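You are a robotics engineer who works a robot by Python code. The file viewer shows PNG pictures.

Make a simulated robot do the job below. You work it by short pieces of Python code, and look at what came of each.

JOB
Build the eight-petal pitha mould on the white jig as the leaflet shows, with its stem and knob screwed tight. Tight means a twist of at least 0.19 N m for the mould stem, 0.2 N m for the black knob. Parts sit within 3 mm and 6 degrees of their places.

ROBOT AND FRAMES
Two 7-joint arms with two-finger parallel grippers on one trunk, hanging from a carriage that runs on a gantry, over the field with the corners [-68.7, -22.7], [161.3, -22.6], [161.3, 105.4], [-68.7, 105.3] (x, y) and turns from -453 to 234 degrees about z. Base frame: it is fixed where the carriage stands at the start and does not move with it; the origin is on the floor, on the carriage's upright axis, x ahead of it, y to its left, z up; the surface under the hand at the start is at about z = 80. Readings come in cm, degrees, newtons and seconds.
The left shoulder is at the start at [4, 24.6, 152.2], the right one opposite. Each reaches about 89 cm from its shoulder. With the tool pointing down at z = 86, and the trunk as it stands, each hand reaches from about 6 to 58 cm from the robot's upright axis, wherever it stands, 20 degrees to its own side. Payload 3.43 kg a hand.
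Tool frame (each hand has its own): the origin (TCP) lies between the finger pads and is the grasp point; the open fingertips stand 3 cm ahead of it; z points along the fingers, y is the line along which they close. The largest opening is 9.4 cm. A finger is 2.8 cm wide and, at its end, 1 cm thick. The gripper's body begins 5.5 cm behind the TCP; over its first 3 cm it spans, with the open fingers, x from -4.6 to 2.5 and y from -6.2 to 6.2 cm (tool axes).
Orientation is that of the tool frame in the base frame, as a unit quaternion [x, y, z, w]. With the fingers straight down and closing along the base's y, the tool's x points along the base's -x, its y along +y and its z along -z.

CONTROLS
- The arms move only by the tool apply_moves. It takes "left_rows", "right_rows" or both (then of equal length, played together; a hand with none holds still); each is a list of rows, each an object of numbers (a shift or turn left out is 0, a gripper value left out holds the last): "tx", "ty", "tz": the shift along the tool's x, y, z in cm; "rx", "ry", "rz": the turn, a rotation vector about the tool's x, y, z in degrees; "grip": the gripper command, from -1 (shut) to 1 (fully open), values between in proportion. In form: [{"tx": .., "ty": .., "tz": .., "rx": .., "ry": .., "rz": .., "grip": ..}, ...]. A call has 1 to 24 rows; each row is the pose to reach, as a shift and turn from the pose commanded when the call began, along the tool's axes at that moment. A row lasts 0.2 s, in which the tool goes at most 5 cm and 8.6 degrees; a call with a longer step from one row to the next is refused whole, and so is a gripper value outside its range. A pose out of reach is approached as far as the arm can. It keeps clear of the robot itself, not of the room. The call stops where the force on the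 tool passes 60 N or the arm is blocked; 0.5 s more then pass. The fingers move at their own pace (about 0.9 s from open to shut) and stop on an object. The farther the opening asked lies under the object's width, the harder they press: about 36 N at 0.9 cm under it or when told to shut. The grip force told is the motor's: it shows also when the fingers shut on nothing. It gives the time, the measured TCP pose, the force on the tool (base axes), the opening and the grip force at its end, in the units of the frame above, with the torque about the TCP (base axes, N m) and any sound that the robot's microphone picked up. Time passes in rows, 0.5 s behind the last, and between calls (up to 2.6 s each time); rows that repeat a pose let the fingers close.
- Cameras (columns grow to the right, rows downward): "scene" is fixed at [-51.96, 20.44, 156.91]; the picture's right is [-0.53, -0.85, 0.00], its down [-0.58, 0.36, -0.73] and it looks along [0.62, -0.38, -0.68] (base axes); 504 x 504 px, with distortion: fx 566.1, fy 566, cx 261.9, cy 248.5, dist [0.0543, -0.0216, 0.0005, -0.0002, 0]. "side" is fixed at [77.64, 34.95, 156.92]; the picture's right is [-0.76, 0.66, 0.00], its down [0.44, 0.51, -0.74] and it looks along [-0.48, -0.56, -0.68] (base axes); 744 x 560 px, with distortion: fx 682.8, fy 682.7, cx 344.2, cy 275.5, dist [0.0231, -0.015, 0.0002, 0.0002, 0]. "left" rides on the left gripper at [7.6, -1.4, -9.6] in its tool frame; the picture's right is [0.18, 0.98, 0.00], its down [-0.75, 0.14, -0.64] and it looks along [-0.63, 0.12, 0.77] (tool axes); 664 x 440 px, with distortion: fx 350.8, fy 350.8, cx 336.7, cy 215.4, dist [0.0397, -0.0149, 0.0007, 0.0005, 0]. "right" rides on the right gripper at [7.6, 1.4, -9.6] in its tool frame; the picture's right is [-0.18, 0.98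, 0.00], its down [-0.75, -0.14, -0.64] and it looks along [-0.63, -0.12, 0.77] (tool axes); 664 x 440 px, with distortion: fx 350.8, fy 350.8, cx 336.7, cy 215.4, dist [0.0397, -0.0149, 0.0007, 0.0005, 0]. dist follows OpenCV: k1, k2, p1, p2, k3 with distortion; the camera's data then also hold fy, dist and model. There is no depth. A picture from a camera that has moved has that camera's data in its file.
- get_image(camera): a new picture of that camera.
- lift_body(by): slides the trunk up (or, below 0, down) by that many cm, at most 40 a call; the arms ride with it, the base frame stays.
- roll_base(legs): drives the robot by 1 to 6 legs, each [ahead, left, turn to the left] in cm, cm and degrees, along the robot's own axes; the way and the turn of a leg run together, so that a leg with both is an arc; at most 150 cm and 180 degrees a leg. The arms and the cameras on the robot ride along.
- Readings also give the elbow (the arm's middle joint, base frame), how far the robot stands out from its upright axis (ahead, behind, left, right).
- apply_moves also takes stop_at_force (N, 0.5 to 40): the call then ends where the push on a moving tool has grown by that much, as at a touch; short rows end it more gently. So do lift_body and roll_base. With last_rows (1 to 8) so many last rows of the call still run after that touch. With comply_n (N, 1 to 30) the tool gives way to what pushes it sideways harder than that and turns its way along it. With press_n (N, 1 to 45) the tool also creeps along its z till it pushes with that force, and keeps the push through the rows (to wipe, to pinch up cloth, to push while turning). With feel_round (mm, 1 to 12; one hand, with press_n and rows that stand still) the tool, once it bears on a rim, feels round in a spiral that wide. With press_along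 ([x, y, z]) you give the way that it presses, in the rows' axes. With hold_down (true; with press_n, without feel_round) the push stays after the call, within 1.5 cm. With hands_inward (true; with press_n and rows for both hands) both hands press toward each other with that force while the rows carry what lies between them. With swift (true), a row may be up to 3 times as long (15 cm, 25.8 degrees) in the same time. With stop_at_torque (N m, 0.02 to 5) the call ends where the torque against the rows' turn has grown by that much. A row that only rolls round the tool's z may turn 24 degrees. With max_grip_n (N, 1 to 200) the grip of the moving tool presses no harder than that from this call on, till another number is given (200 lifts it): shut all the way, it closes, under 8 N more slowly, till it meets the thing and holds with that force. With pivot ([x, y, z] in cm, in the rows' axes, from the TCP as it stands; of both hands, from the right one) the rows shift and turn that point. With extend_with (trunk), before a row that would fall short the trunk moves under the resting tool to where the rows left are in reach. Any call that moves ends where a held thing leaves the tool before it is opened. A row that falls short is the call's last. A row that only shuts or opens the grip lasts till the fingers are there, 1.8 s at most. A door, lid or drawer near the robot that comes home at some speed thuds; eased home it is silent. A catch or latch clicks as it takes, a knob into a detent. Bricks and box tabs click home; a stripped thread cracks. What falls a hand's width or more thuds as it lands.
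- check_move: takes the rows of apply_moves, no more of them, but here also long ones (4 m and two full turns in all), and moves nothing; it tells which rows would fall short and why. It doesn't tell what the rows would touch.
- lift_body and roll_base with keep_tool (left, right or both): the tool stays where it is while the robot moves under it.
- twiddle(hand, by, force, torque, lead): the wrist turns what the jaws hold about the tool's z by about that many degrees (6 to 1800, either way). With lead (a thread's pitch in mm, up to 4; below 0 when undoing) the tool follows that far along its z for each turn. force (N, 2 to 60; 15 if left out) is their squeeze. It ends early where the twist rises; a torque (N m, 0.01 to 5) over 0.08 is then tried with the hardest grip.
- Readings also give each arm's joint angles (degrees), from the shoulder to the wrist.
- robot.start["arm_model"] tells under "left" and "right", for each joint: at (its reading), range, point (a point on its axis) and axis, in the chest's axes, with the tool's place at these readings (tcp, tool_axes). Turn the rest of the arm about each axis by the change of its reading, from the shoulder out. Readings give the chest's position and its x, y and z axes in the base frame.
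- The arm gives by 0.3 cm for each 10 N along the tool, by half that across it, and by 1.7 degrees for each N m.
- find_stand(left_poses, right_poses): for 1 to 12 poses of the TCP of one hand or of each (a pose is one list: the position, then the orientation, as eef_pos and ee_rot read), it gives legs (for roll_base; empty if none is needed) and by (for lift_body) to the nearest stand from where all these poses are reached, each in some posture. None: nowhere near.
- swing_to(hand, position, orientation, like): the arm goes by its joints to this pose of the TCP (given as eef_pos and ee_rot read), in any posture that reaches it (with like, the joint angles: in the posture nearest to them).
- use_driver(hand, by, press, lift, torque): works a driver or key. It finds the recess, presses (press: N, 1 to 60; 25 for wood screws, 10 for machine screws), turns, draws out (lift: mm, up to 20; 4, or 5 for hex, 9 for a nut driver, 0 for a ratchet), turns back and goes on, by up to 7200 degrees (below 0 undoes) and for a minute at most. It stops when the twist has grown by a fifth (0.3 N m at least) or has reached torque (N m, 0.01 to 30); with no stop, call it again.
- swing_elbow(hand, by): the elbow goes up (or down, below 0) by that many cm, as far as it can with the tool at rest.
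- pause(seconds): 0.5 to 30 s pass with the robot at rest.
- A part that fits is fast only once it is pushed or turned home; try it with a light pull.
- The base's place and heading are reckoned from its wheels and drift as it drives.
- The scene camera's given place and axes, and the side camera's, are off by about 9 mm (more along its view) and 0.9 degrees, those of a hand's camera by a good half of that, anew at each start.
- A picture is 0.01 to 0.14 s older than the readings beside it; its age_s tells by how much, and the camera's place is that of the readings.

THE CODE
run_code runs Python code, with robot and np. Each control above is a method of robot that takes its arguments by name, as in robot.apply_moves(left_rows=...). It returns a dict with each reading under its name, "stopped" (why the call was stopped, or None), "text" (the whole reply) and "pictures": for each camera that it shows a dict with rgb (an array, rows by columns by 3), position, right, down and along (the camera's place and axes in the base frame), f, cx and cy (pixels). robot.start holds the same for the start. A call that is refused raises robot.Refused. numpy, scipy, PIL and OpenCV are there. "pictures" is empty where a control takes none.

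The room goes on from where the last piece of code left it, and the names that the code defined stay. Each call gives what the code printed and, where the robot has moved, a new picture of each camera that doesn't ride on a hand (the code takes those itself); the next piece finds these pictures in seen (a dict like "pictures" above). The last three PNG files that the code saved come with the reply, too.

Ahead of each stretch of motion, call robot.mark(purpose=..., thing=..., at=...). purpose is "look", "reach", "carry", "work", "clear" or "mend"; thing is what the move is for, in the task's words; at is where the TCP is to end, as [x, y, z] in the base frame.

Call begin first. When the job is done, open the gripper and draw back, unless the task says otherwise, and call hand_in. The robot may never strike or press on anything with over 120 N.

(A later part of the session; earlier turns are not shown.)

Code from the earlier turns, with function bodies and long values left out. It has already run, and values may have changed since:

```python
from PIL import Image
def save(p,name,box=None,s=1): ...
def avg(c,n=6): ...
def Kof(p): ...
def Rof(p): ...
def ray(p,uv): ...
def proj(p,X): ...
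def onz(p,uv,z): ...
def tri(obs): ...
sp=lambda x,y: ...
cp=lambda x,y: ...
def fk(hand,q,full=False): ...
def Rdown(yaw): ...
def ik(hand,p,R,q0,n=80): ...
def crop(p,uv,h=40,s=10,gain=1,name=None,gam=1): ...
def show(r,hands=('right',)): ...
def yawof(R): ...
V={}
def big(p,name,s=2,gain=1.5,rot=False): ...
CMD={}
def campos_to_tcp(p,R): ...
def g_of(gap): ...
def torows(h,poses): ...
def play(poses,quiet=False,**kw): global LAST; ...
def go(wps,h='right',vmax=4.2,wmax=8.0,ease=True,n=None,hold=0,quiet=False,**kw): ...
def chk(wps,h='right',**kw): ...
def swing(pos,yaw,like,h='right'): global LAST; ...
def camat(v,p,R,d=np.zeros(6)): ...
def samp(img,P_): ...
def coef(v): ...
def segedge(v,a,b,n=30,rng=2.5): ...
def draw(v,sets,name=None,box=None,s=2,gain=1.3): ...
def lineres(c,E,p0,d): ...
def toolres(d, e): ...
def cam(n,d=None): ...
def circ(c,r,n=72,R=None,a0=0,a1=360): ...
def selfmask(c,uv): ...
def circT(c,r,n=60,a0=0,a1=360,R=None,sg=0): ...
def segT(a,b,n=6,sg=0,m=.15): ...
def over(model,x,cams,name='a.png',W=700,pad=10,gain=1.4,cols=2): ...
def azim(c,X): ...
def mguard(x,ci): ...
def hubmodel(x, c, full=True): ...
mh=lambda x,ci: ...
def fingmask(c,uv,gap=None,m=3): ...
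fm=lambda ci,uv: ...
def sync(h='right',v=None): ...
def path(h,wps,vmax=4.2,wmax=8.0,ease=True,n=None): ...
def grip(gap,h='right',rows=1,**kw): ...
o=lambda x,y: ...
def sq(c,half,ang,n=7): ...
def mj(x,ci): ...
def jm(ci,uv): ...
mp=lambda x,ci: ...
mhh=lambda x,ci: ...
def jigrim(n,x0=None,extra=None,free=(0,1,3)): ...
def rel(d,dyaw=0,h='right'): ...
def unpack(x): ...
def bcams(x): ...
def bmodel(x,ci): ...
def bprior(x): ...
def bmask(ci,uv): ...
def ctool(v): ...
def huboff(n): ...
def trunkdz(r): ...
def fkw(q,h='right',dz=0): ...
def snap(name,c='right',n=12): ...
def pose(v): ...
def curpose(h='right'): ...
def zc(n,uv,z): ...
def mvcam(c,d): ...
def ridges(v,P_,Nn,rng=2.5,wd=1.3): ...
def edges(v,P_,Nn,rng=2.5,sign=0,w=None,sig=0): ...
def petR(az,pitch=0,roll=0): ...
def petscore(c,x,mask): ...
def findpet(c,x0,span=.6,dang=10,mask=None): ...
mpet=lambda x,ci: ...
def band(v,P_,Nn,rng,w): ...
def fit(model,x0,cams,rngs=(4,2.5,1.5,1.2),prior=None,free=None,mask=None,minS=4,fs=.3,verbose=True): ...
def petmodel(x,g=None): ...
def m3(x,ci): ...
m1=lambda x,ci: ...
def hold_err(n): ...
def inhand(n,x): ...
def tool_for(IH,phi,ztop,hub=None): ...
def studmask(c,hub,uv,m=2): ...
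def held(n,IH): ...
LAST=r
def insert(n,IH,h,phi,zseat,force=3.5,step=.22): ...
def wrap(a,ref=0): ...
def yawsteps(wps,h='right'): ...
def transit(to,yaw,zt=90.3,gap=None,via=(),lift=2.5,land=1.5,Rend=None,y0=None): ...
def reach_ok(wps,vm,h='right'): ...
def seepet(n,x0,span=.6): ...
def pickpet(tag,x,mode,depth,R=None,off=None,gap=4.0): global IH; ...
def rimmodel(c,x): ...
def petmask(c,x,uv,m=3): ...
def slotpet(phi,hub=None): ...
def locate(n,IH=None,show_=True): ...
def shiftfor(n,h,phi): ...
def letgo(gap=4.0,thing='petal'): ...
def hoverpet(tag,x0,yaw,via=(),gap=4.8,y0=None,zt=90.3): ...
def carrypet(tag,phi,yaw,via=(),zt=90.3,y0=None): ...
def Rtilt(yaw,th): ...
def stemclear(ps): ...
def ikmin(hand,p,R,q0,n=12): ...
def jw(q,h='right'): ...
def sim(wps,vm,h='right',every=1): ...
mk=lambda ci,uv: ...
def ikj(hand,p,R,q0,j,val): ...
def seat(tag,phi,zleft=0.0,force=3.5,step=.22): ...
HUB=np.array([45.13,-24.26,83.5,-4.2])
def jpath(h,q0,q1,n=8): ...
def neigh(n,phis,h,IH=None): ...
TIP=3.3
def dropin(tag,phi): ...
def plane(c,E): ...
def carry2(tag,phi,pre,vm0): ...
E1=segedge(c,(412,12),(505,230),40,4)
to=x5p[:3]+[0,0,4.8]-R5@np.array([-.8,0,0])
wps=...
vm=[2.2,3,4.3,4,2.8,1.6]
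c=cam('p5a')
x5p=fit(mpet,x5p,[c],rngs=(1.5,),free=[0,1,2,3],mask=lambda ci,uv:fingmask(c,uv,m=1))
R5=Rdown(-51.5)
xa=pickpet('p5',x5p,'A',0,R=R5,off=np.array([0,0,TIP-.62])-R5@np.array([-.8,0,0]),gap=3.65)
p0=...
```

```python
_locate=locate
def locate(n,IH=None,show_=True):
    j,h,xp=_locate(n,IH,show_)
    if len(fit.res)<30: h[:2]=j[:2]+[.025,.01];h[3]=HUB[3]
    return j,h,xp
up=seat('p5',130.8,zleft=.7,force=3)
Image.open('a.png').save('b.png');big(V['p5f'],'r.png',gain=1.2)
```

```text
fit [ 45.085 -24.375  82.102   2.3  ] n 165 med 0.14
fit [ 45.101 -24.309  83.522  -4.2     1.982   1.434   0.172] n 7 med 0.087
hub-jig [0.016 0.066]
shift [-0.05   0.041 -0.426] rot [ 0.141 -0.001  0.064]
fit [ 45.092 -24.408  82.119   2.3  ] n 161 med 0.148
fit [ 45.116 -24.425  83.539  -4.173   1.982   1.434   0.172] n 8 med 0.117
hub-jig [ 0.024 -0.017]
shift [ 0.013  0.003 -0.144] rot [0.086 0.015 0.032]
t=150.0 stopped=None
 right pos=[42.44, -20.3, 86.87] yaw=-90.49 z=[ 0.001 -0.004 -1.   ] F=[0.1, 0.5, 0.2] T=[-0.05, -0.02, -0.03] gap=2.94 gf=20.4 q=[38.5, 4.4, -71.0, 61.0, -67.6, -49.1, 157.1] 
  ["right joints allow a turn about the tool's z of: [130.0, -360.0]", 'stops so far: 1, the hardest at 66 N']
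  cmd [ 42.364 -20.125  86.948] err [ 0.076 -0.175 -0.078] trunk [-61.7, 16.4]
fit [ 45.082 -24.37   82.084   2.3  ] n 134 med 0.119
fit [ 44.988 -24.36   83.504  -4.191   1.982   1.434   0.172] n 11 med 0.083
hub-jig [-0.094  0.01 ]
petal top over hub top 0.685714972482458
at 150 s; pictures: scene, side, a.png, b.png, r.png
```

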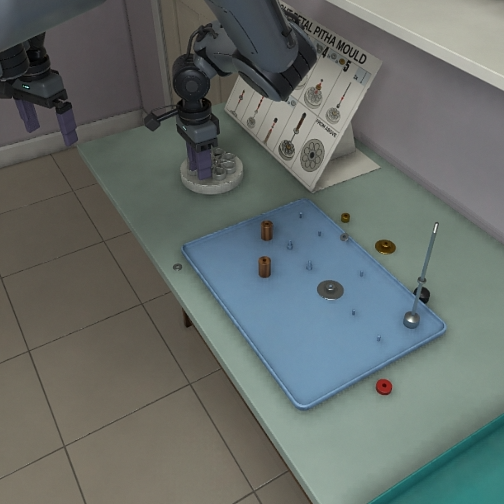

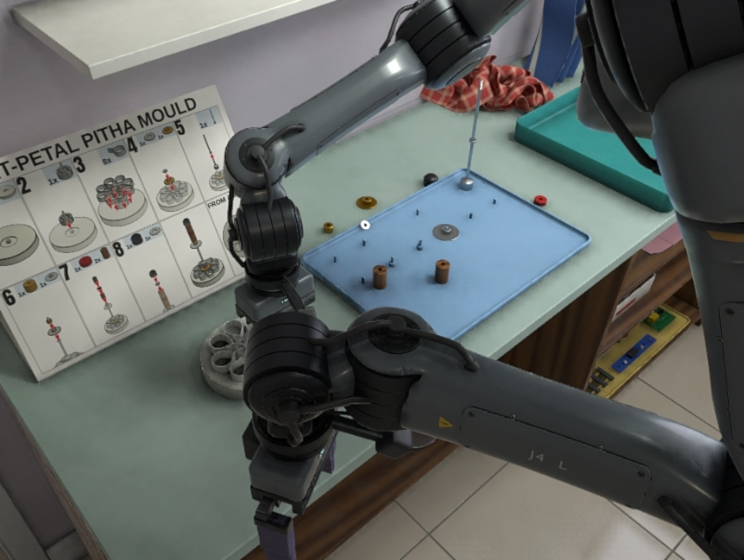

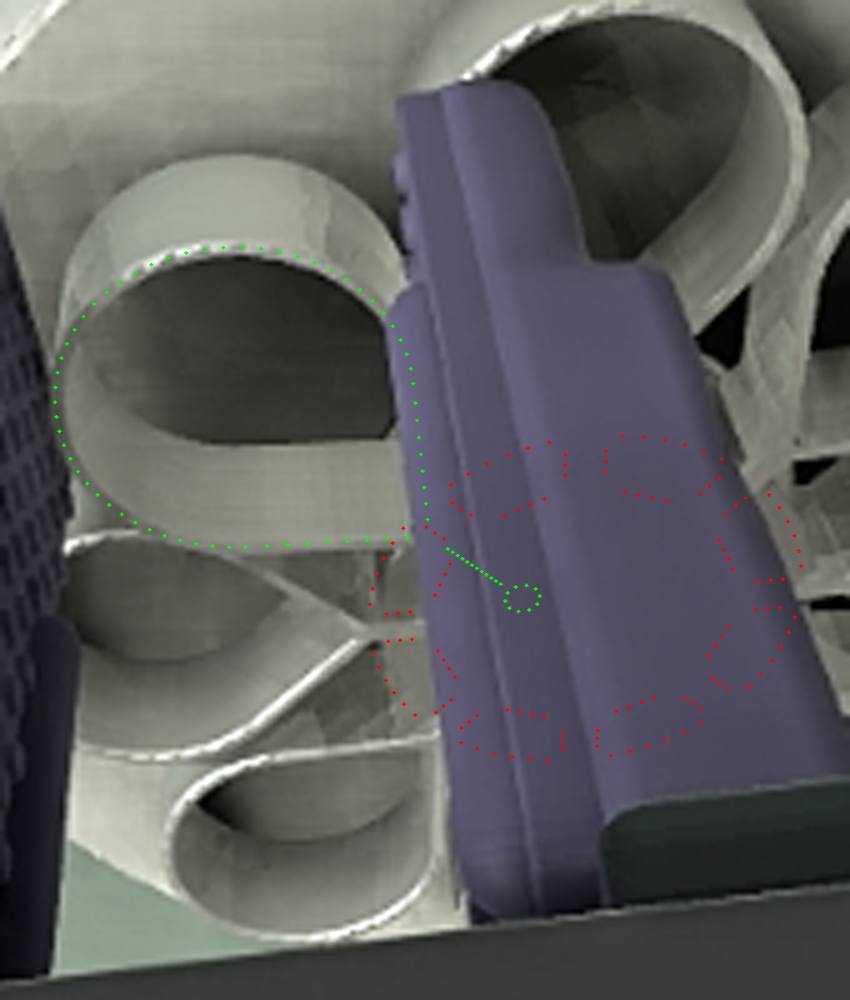

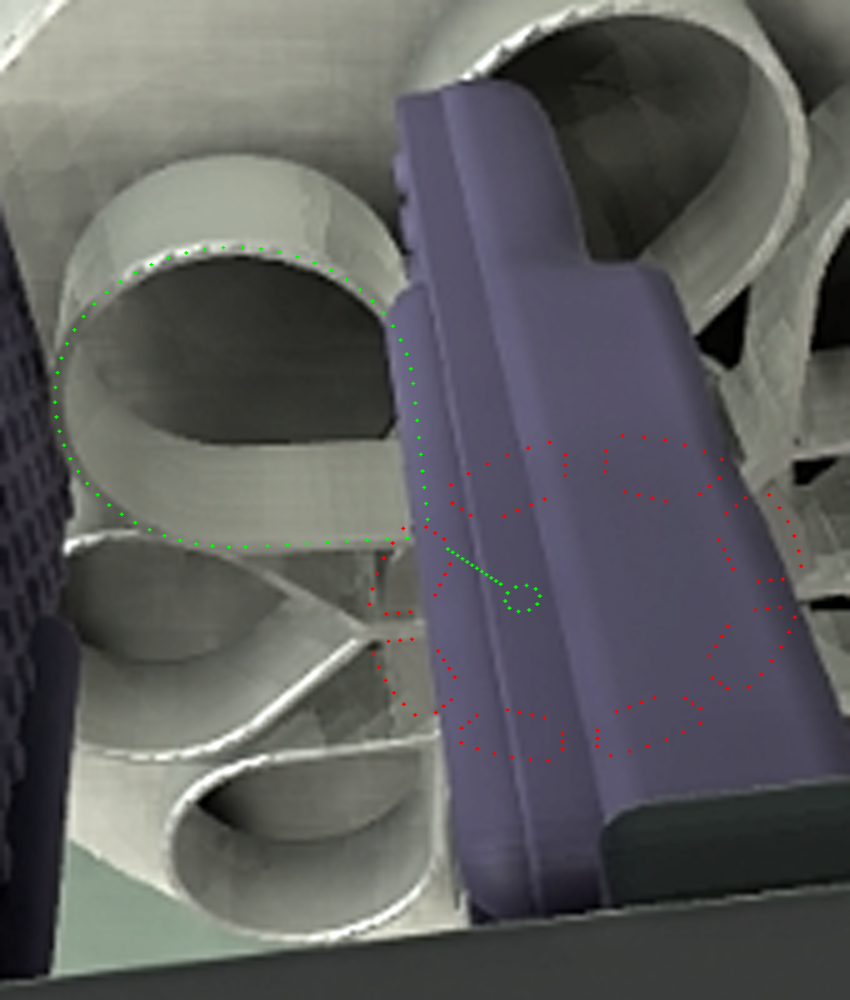

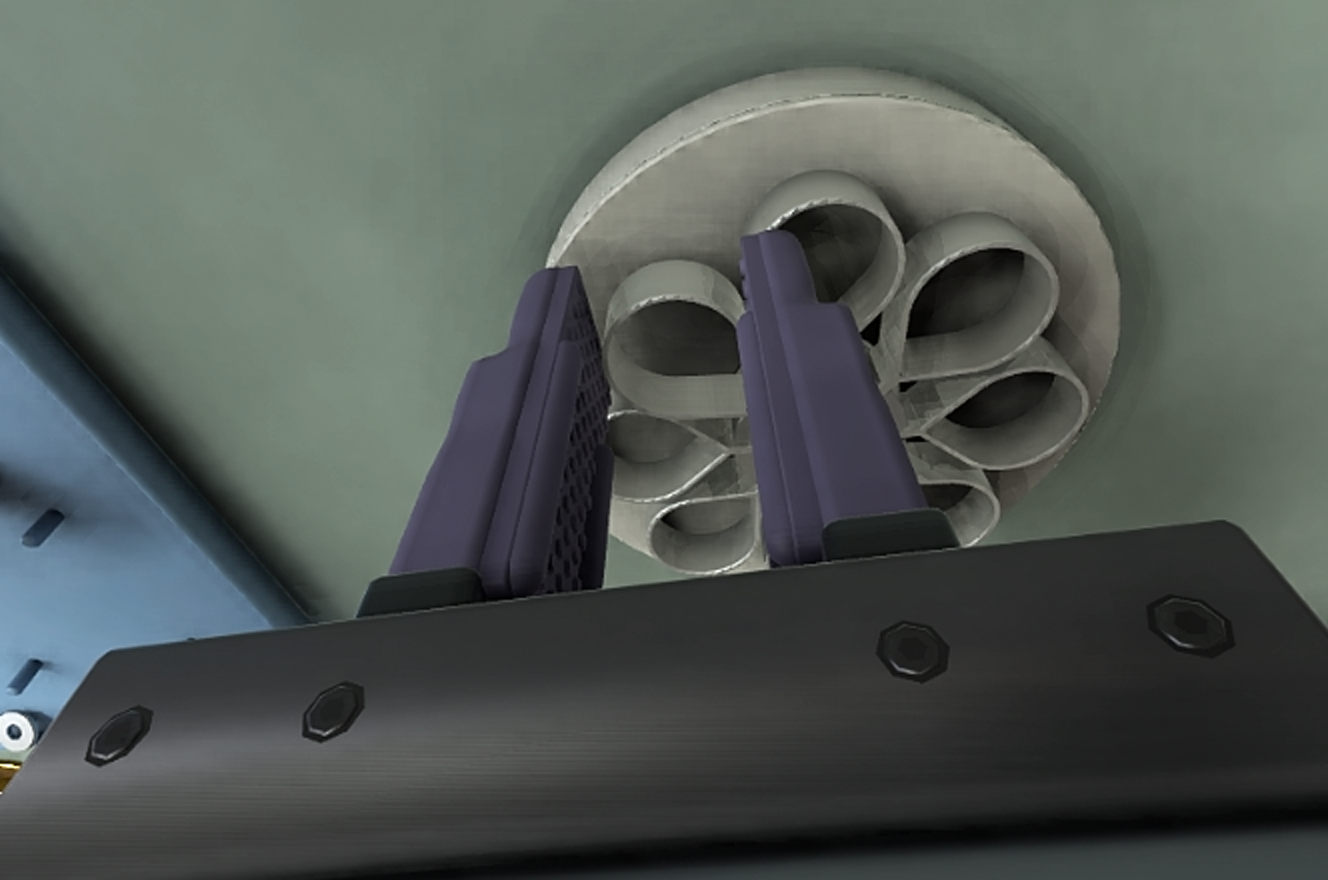

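```python
dropin('p5',130.8);big(V['p5g'],'r.png',gain=1.2)
cs=[cam('p7a'),cam('p7b'),cam('r1')]
def mcap(x,ci):
    a=azim(cs[ci],x);return [circT(x[:3],x[3],50,a+70,a+290),circT((x[0],x[1],x[4]),x[5],40),circT((x[0],x[1],x[4]),x[6],20)]
c0_=tri([(cs[0],(514,48.5)),(cs[2],(267.5,214))])[0];print(c0_)
xc=fit(mcap,[c0_[0],c0_[1],79.95,2.0,80.7,.9,.33],cs,rngs=(6,4,2,1.5));over(mcap,xc,cs,'b.png',W=500)
qa=ikmin('right',CMD['right'][0]+[0,0,4],CMD['right'][1],LAST['right_joint angles'])
q,cc=ikj('right',(6.3,-41.3,87.5),Rdown(-110),[0,0,25,85,-15,-80,50],4,-18);print(q);jpath('right',qa,q)
```

```text
fit [ 45.151 -24.396  82.159   2.3  ] n 141 med 0.143
fit [ 45.176 -24.353  83.579  -3.95    1.982   1.434   0.172] n 35 med 0.227
hub-jig [0.025 0.043]
fit [ 42.389 -21.066  83.579 309.332] n 69 med 0.176
fit [ 42.384 -21.093  83.536 309.326] n 69 med 0.165
top over hub -0.042996675452684485 r 4.292206603902898 az 129.3260106537349
[  6.158 -42.008  80.905]
fit [  6.041 -42.04   79.895   2.016  80.718   0.902   0.32 ] n 265 med 0.444
[  1.275   2.351  25.856  83.014 -18.    -84.935  41.477]
[ 42.4 -20.2  91. ] [-0. -0. -1.] -91 [ 13. -21. 121.]
[ 46.2 -22.1  93. ] [ 0.15  0.   -0.99] -89 [ 13. -20. 119.]
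[ 47.7 -25.8  94.7] [ 0.25 -0.02 -0.97] -90 [ 11. -18. 118.]
[ 46.6 -30.6  95.5] [ 0.3  -0.07 -0.95] -92 [ 10. -17. 117.]
[ 42.8 -35.8  95.3] [ 0.29 -0.12 -0.95] -95 [  9. -15. 116.]
[ 36.3 -40.1  94. ] [ 0.24 -0.15 -0.96] -98 [  7. -13. 115.]
[ 27.6 -42.9  91.9] [ 0.16 -0.14 -0.98] -102 [  5. -11. 114.]
[ 17.4 -43.4  89.5] [ 0.07 -0.09 -0.99] -106 [  4.  -9. 113.]
[  6.3 -41.3  87.5] [ 0. -0. -1.] -110 [  2.  -6. 113.]
at 151 s; pictures: scene, side, a.png, r.png, b.png
```

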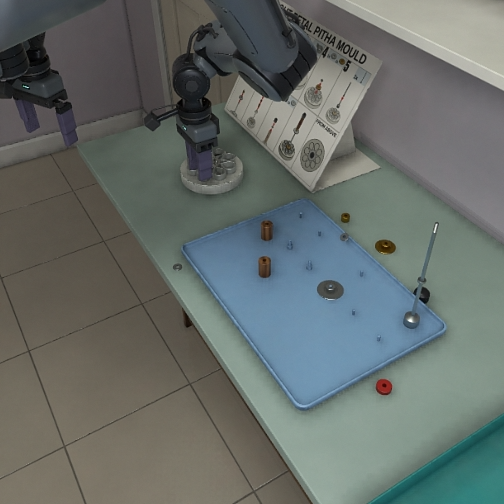

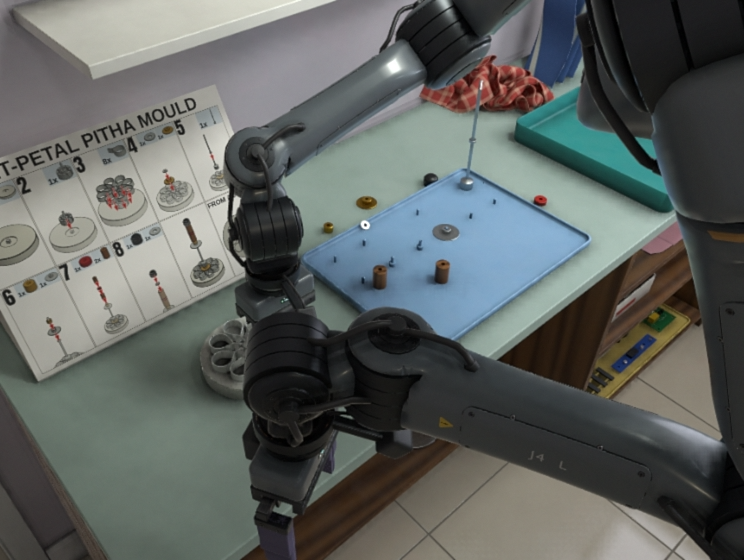

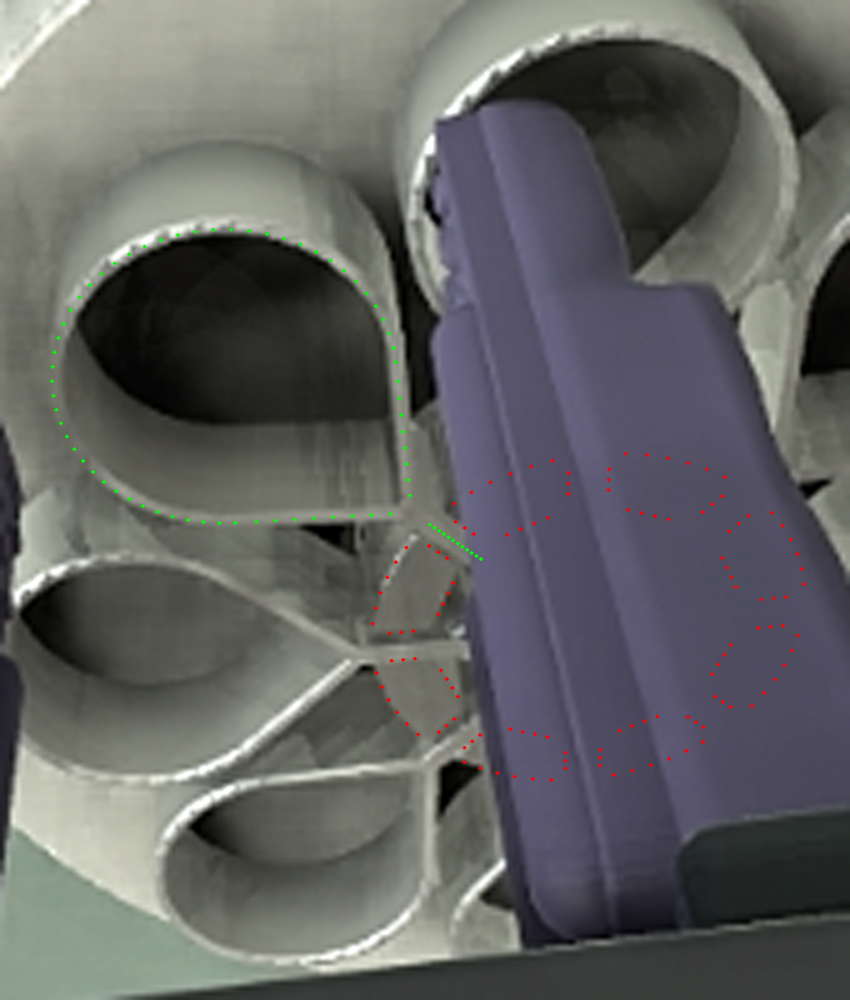

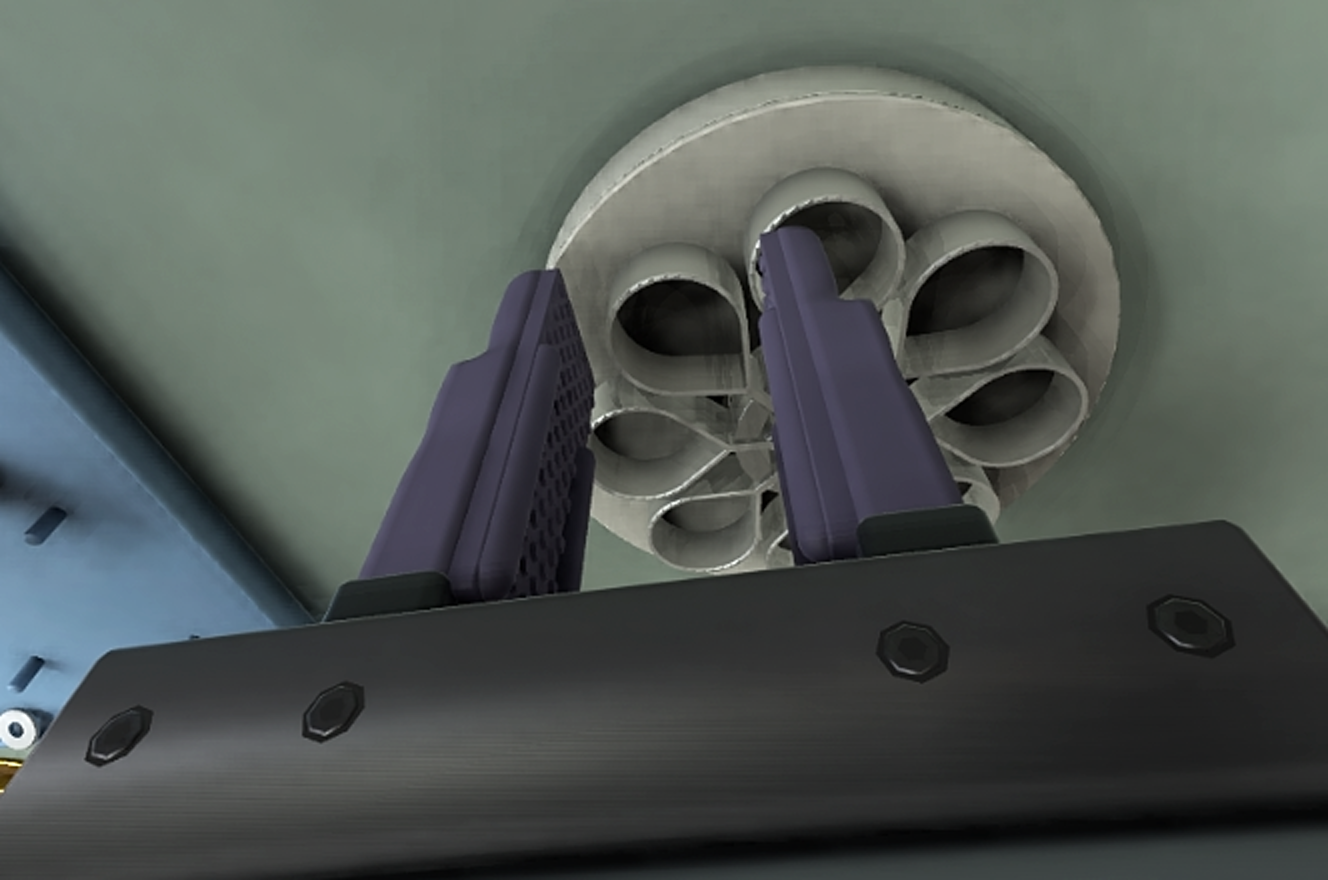

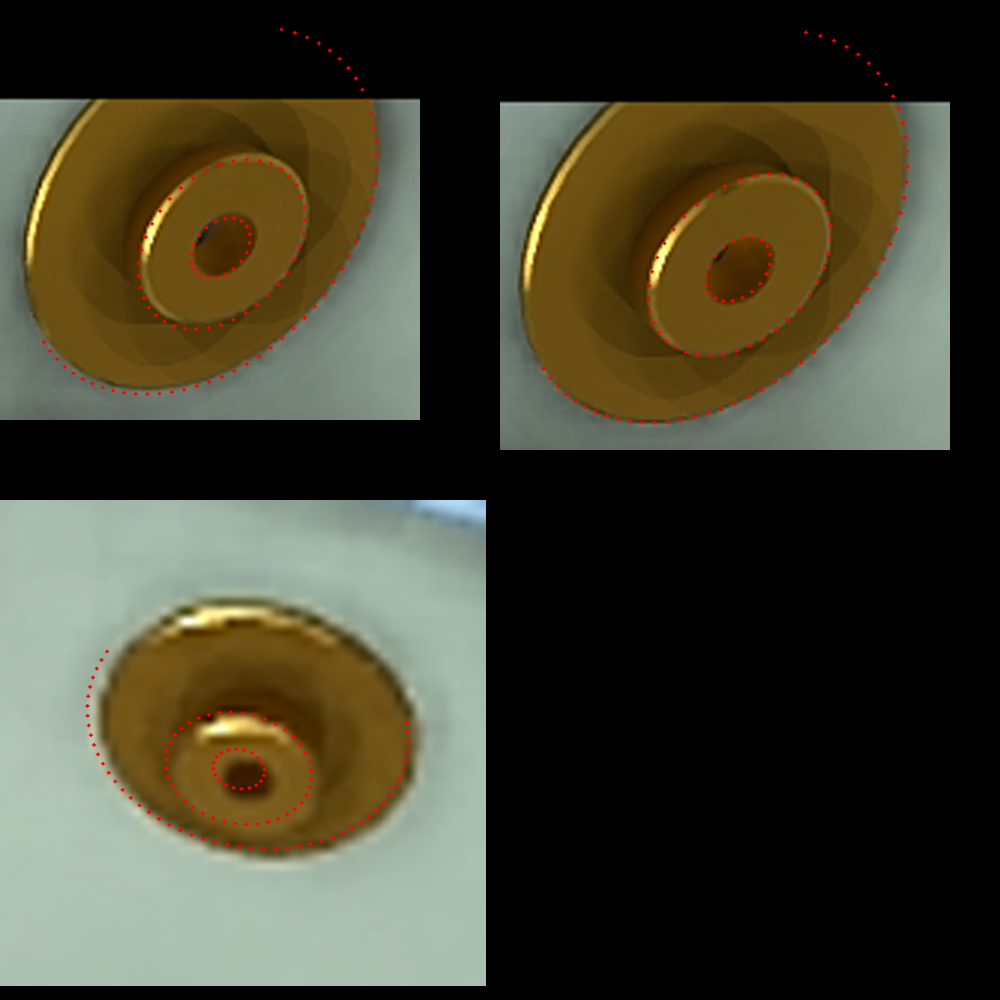

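```python
qa=ikmin('right',CMD['right'][0]+[-3,1,3.8],CMD['right'][1],LAST['right_joint angles'])
for t in [(16,-27,90.5),(12,-30,90)]:
    q,cc=ikj('right',t,Rdown(-110),[0,0,25,85,-15,-80,50],4,-22);print(q);jpath('right',qa,q,6)
a=crop(V['l1'],(663-420,439-213),22,14,1.0)[::-1,::-1];b=crop(V['l1'],(663-385,439-290),30,10,1.0)[::-1,::-1];c_=crop(V['p8c'],(98,285),30,10,1.5)[::-1,::-1];d=crop(V['p1c'],(30,188),30,10,1.5)
save(np.vstack([np.hstack([a[:600,:600],b]),np.hstack([c_,d])]),'a.png')
```

```text
[-17.013  -1.732   6.658 106.354 -22.    -89.192  64.579]
[ 39.4 -19.2  90.8] [-0. -0. -1.] -91 [ 11. -21. 120.]
[ 44.4 -17.6  93. ] [ 0.19  0.02 -0.98] -89 [  9. -18. 117.]
[ 46.2 -19.1  95. ] [ 0.31 -0.01 -0.95] -90 [  8. -14. 115.]
[ 44.1 -22.6  95.7] [ 0.33 -0.06 -0.94] -94 [  6.  -9. 113.]
[ 37.9 -26.2  94.6] [ 0.27 -0.1  -0.96] -99 [  4.  -5. 113.]
[ 28.2 -28.1  92.5] [ 0.15 -0.08 -0.99] -105 [  2.  -0. 112.]
[ 16.  -27.   90.5] [ 0.  0. -1.] -110 [ -0.   5. 113.]
[-14.57   -3.648  15.562 103.841 -22.    -88.741  55.481]
[ 39.4 -19.2  90.8] [-0. -0. -1.] -91 [ 11. -21. 120.]
[ 45.  -18.5  93.6] [ 0.21  0.02 -0.98] -88 [ 10. -18. 117.]
[ 46.8 -21.3  96. ] [ 0.33 -0.02 -0.94] -90 [  8. -14. 115.]
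[ 44.1 -25.9  96.7] [ 0.35 -0.08 -0.93] -94 [  7. -10. 114.]
[ 36.8 -30.2  95.2] [ 0.28 -0.12 -0.95] -99 [  5.  -6. 113.]
[ 25.7 -32.   92.4] [ 0.15 -0.1  -0.98] -105 [  3.  -1. 112.]
[ 12. -30.  90.] [ 0. -0. -1.] -110 [  1.   4. 113.]
at 151 s; pictures: a.png
```

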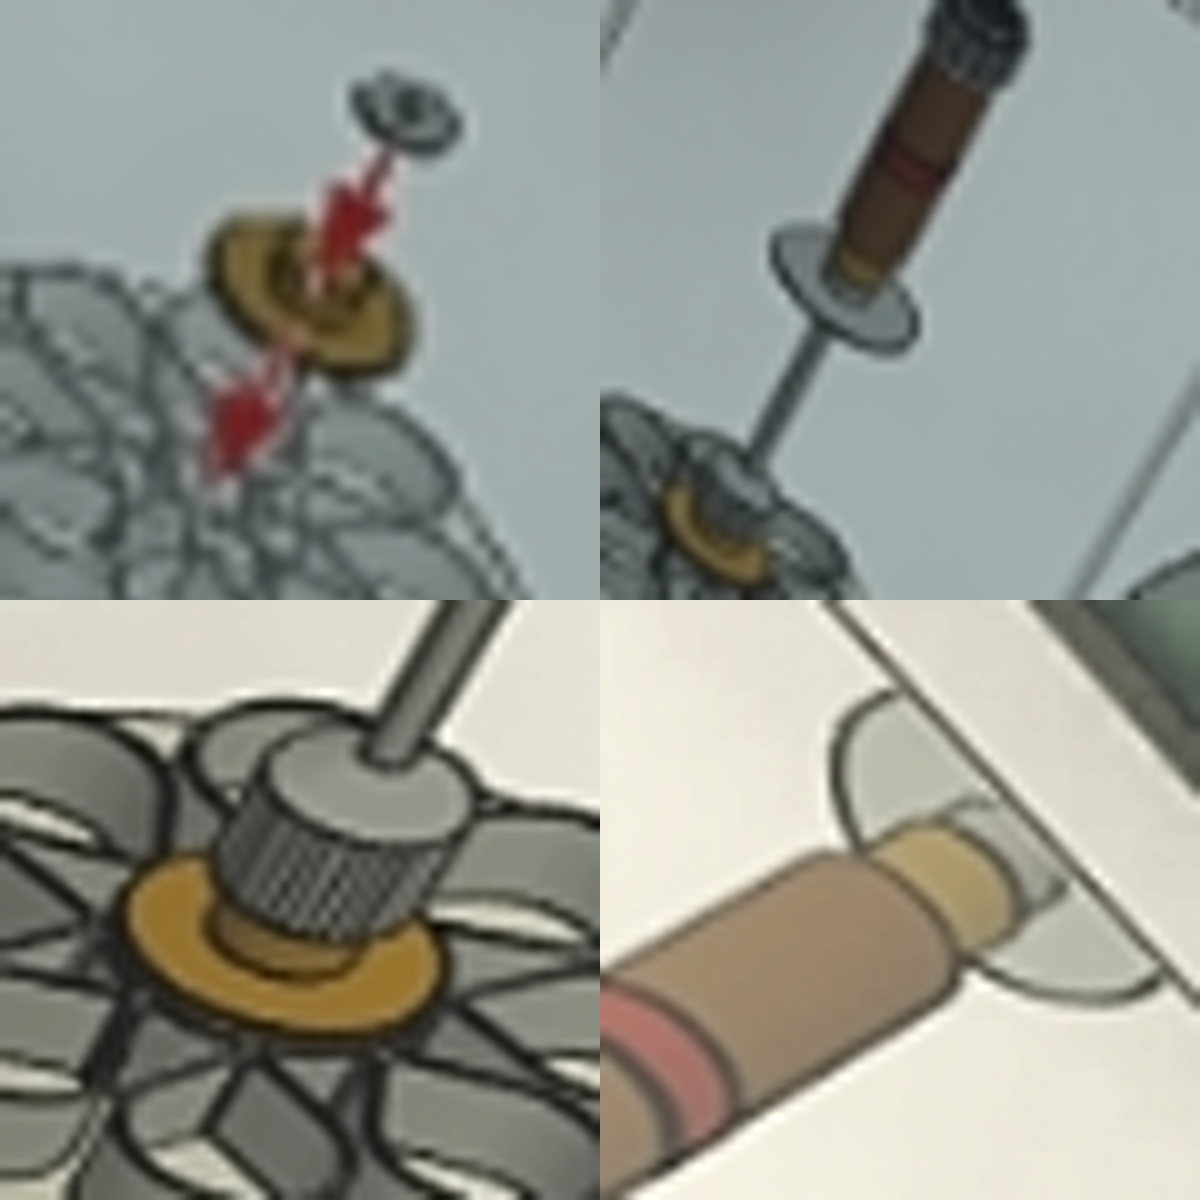

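```python
import inspect
from PIL import Image
sc=robot.get_image(camera='scene')['pictures']['scene']; sd=robot.get_image(camera='side')['pictures']['side']
Image.fromarray(sc['rgb']).resize((1008,1008),Image.LANCZOS).save('sc.png')
Image.fromarray(sd['rgb']).resize((1488,1120),Image.LANCZOS).save('sd.png')
print(LAST['text'])
```

```text
clock: 151.4
left_eef_pos: [57.99, 5.0, 96.04]
left_ee_rot: [0.504, 0.864, 0.0, 0.0]
left_contact_force: [0.3, 0.0, -0.1]
left_mean force: [-0.15, -0.21, 0.31]
left_wrist_torque: [0.01, 0.03, -0.04]
left_finger_gap: 9.39
left_gripper_force: 0.0
left_joint angles: [-29.8, 5.7, -5.4, 124.1, 29.8, -94.5, -22.2]
left_elbow: [41.25, 36.34, 115.79]
right_eef_pos: [42.54, -20.29, 87.04]
right_ee_rot: [0.71, 0.704, -0.002, 0.001]
right_contact_force: [0.0, 0.2, -0.1]
right_mean force: [-0.18, 0.08, 0.21]
right_wrist_torque: [-0.02, 0.03, -0.03]
right_finger_gap: 3.64
right_gripper_force: 0.1
right_joint angles: [38.6, 4.4, -70.9, 61.2, -67.8, -49.2, 157.2]
right_elbow: [13.44, -20.65, 120.72]
right joints allow a turn about the tool's z of: [130.0, -360.0]
trunk travel left (down, up): [-61.7, 16.4]
robot x, y, heading: [22.01, 13.93, -60.6]
stands out: [49.6, 16.8, 33.2, 32.4]
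chest position: [22.07, 13.83, 146.46]
chest axes: [[0.4903, -0.8715, 0.0], [0.8715, 0.4903, 0.0], [0.0, 0.0, 1.0]]
stops so far: 1, the hardest at 66 N
at 151 s; pictures: sc.png, sd.png
```

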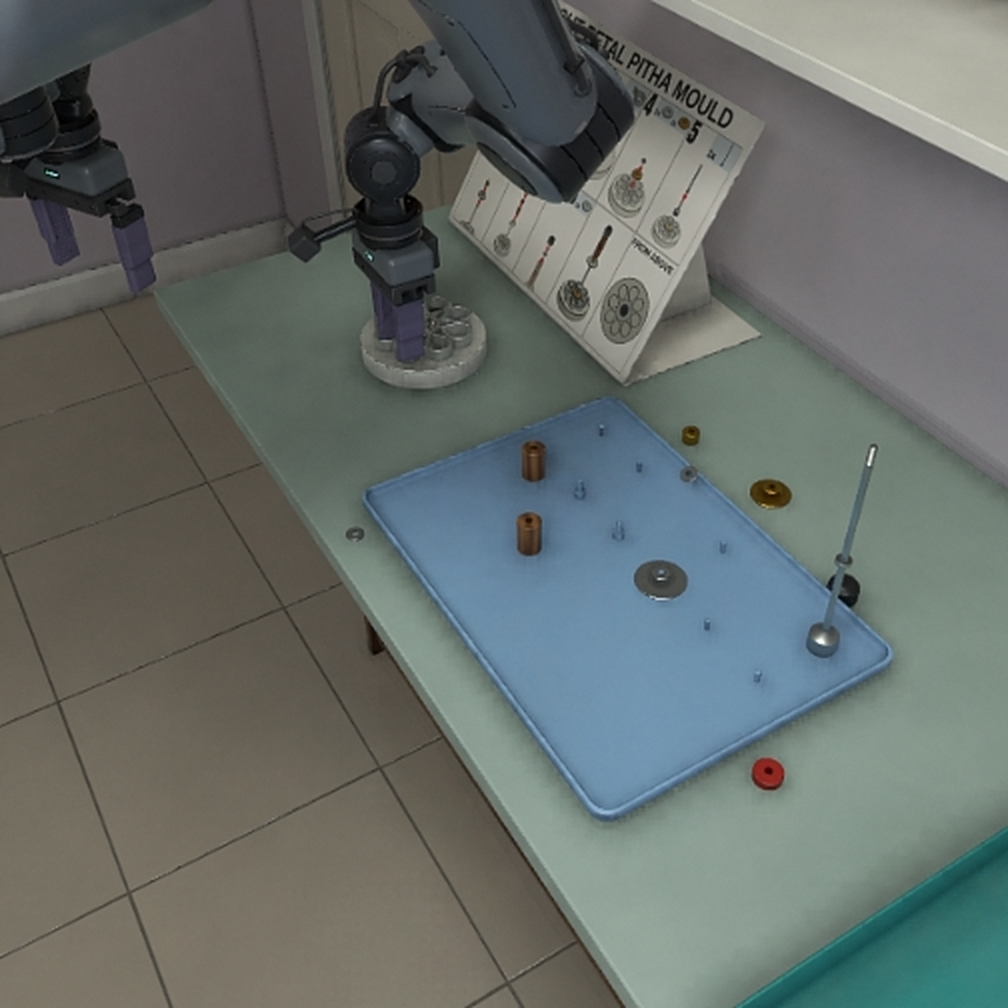

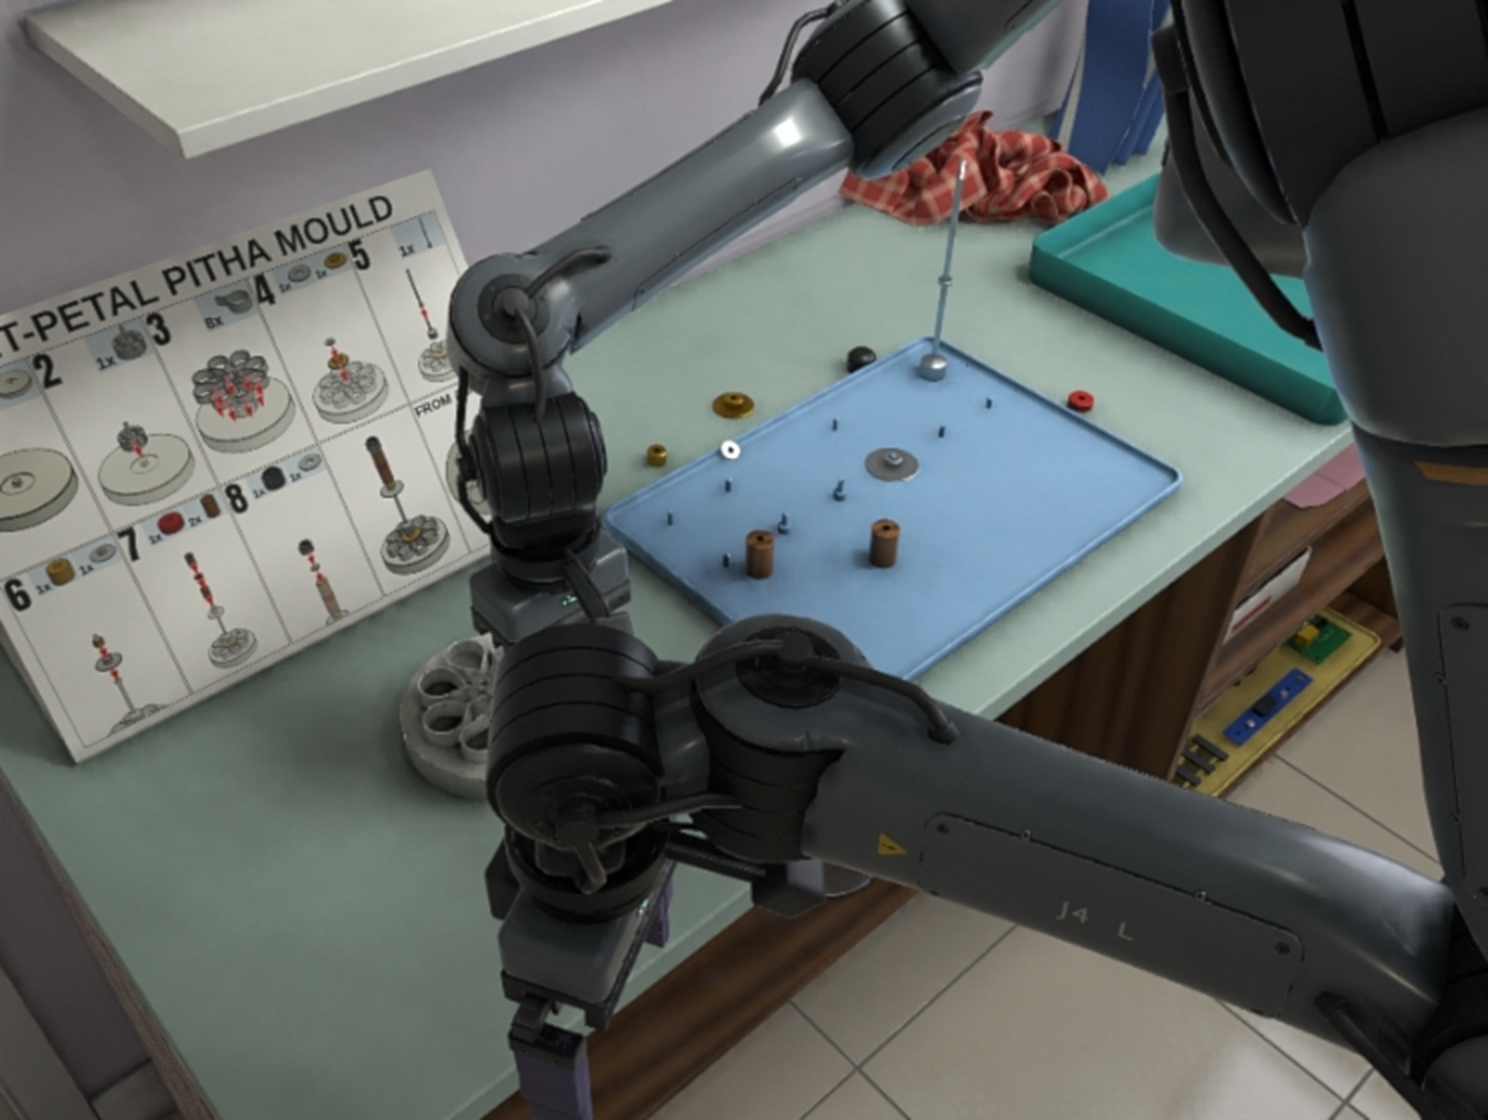

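```python
def avg(c,n=10):
    ps=[robot.get_image(camera=c)['pictures'][c] for i in range(n)]
    v=dict(ps[-1]);v['rgb']=np.mean([p['rgb'].astype(float) for p in ps],0).round().astype(np.uint8);return v
sd=avg('side',16)
save(sd,'a.png',(140,100,250,230),9)
save(sd,'b.png',(0,200,240,390),6)
for n in V:
    v=V[n]
    try:
        if v.get('cam')=='right':
            c=cam(n);u=proj(c,[[45,-46,90]])[0]
            print(n,np.round(v['tcp'],1),round(yawof(pose(v)[1])),u.round(),end=' | ')
    except Exception as e: pass
```

```text
r1 [  7.6 -22.6 102.4] -61 [565. 367.] | r2 [ -4.  -11.5  91.9] -70 [716. 493.] | r3 [ -3.  -14.2  87.4] -75 [836. 545.] | r4 [ -8.4 -14.9  88.3] -79 [904. 486.] | r5 [ -8.5 -15.2  84. ] -79 [919. 515.] | r6 [ -8.5 -15.2  84. ] -79 [919. 515.] | r7 [ 45.2 -27.   87.7] -72 [291. 474.] | r8 [ 45.1 -24.6  86.5] -72 [287. 510.] | r9 [ 45.3 -24.8  86.4] -72 [284. 511.] | r10 [ 45.1 -24.4  85.7] -72 [284. 526.] | r11 [ 45.2 -24.4  85.7] -72 [284. 527.] | p1a [ 31.6 -34.4  85.8] -12 [231. 506.] | p1b [ 31.7 -34.4  83.4] -14 [229. 571.] | p1c [ 49.4 -24.8  87.5] -4 [-310.  276.] | p1d [ 49.4 -24.8  87.5] -4 [-310.  276.] | p1e [ 49.7 -24.6  87.2] -5 [-304.  285.] | p1f [ 49.5 -24.5  85.9] -4 [-226.  297.] | p1g [ 49.5 -24.6  85.9] -4 [-223.  295.] | p2a [ 32.3 -12.   85.5] -62 [359. 568.] | p2b [ 32.1 -12.3  83.4] -61 [349. 604.] | p2c [ 41.  -24.   87.5] -4 [-134.  416.] | p2d [ 41.  -23.8  87.4] -4 [-139.  417.] | p2e [ 41.1 -24.   87.2] -5 [-137.  423.] | p2f [ 41.2 -24.   86. ] -5 [-162.  452.] | p3a [ 22.2 -16.7  86.1] -82 [657. 539.] | p3b [ 21.9 -16.8  83.7] -83 [695. 578.] | p3c [ 44.9 -28.6  87.5] -94 [413. 466.] | p3d [ 44.8 -28.8  87.1] -94 [419. 471.] | p3e [ 44.8 -28.6  87.1] -94 [417. 472.] | p3f [ 44.8 -28.6  85.6] -94 [423. 507.] |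 p6a [ -7.1 -27.8  86.4] -9 [338. 214.] | p6x [ -8.6 -27.8  83.9] -9 [  374. -1258.] | p6b [ -8.6 -27.8  83.9] -9 [  383. -1225.] | p6c [ 45.6 -19.1  87.9] 86 [ 3462. 14347.] | p6d [ 45.6 -19.1  87.4] 86 [ 5496. 24096.] | p6f [ 45.5 -19.   85.8] 86 [ 45321. 193640.] | p4a [ 11.7 -11.8  86. ] -24 [244. 577.] | p4b [ 12.  -11.6  84.2] -24 [237. 603.] | p4c [ 42.  -27.2  88.3] -139 [774. 368.] | p4d [ 41.7 -27.1  87.8] -139 [797. 381.] | p4e [ 41.8 -27.1  87.8] -139 [797. 379.] | p4f [ 41.8 -27.2  86.8] -139 [814. 400.] | p4g [ 41.8 -27.2  86.9] -139 [814. 399.] | p7w [  6.9 -37.9  88.2] -158 [ 37. 722.] | p7a [ -0.8 -40.2  84.8] -125 [2396. -872.] | p7b [ -0.8 -40.3  83.7] -125 [1146. -193.] | p7c [ 48.1 -21.8  88. ] -106 [448. 486.] | p7d [ 48.3 -22.   87.8] -106 [447. 489.] | p7f [ 48.2 -22.1  87. ] -106 [449. 505.] | p7g [ 48.2 -22.1  87. ] -106 [449. 505.] | p8a [-25.1 -28.8  85.5] -41 [681. 583.] | p8b [-24.6 -28.5  83.8] -43 [716. 608.] | p8c [ 48.  -27.9  88. ] -49 [109. 437.] | p8d [ 48.  -27.7  87.8] -49 [107. 442.] | p8f [ 48.1 -27.6  86.9] -49 [ 96. 464.] | p8g [ 48.1 -27.6  86.9] -49 [ 94. 464.] | p5a [-3.2 -3.8 85.9] -52 [514. 589.] | p5b [-3.4 -4.4 83.7] -52 [522. 614.] | p5c [ 42.4 -20.4  88. ] -90 [437. 492.] | p5d [ 42.3 -20.3  87.8] -90 [439. 497.] | p5f [ 42.4 -20.3  86.9] -90 [442. 513.] | p5g [ 42.5 -20.3  87. ] -91 [440. 510.] |
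at 151 s; pictures: a.png, b.png
```

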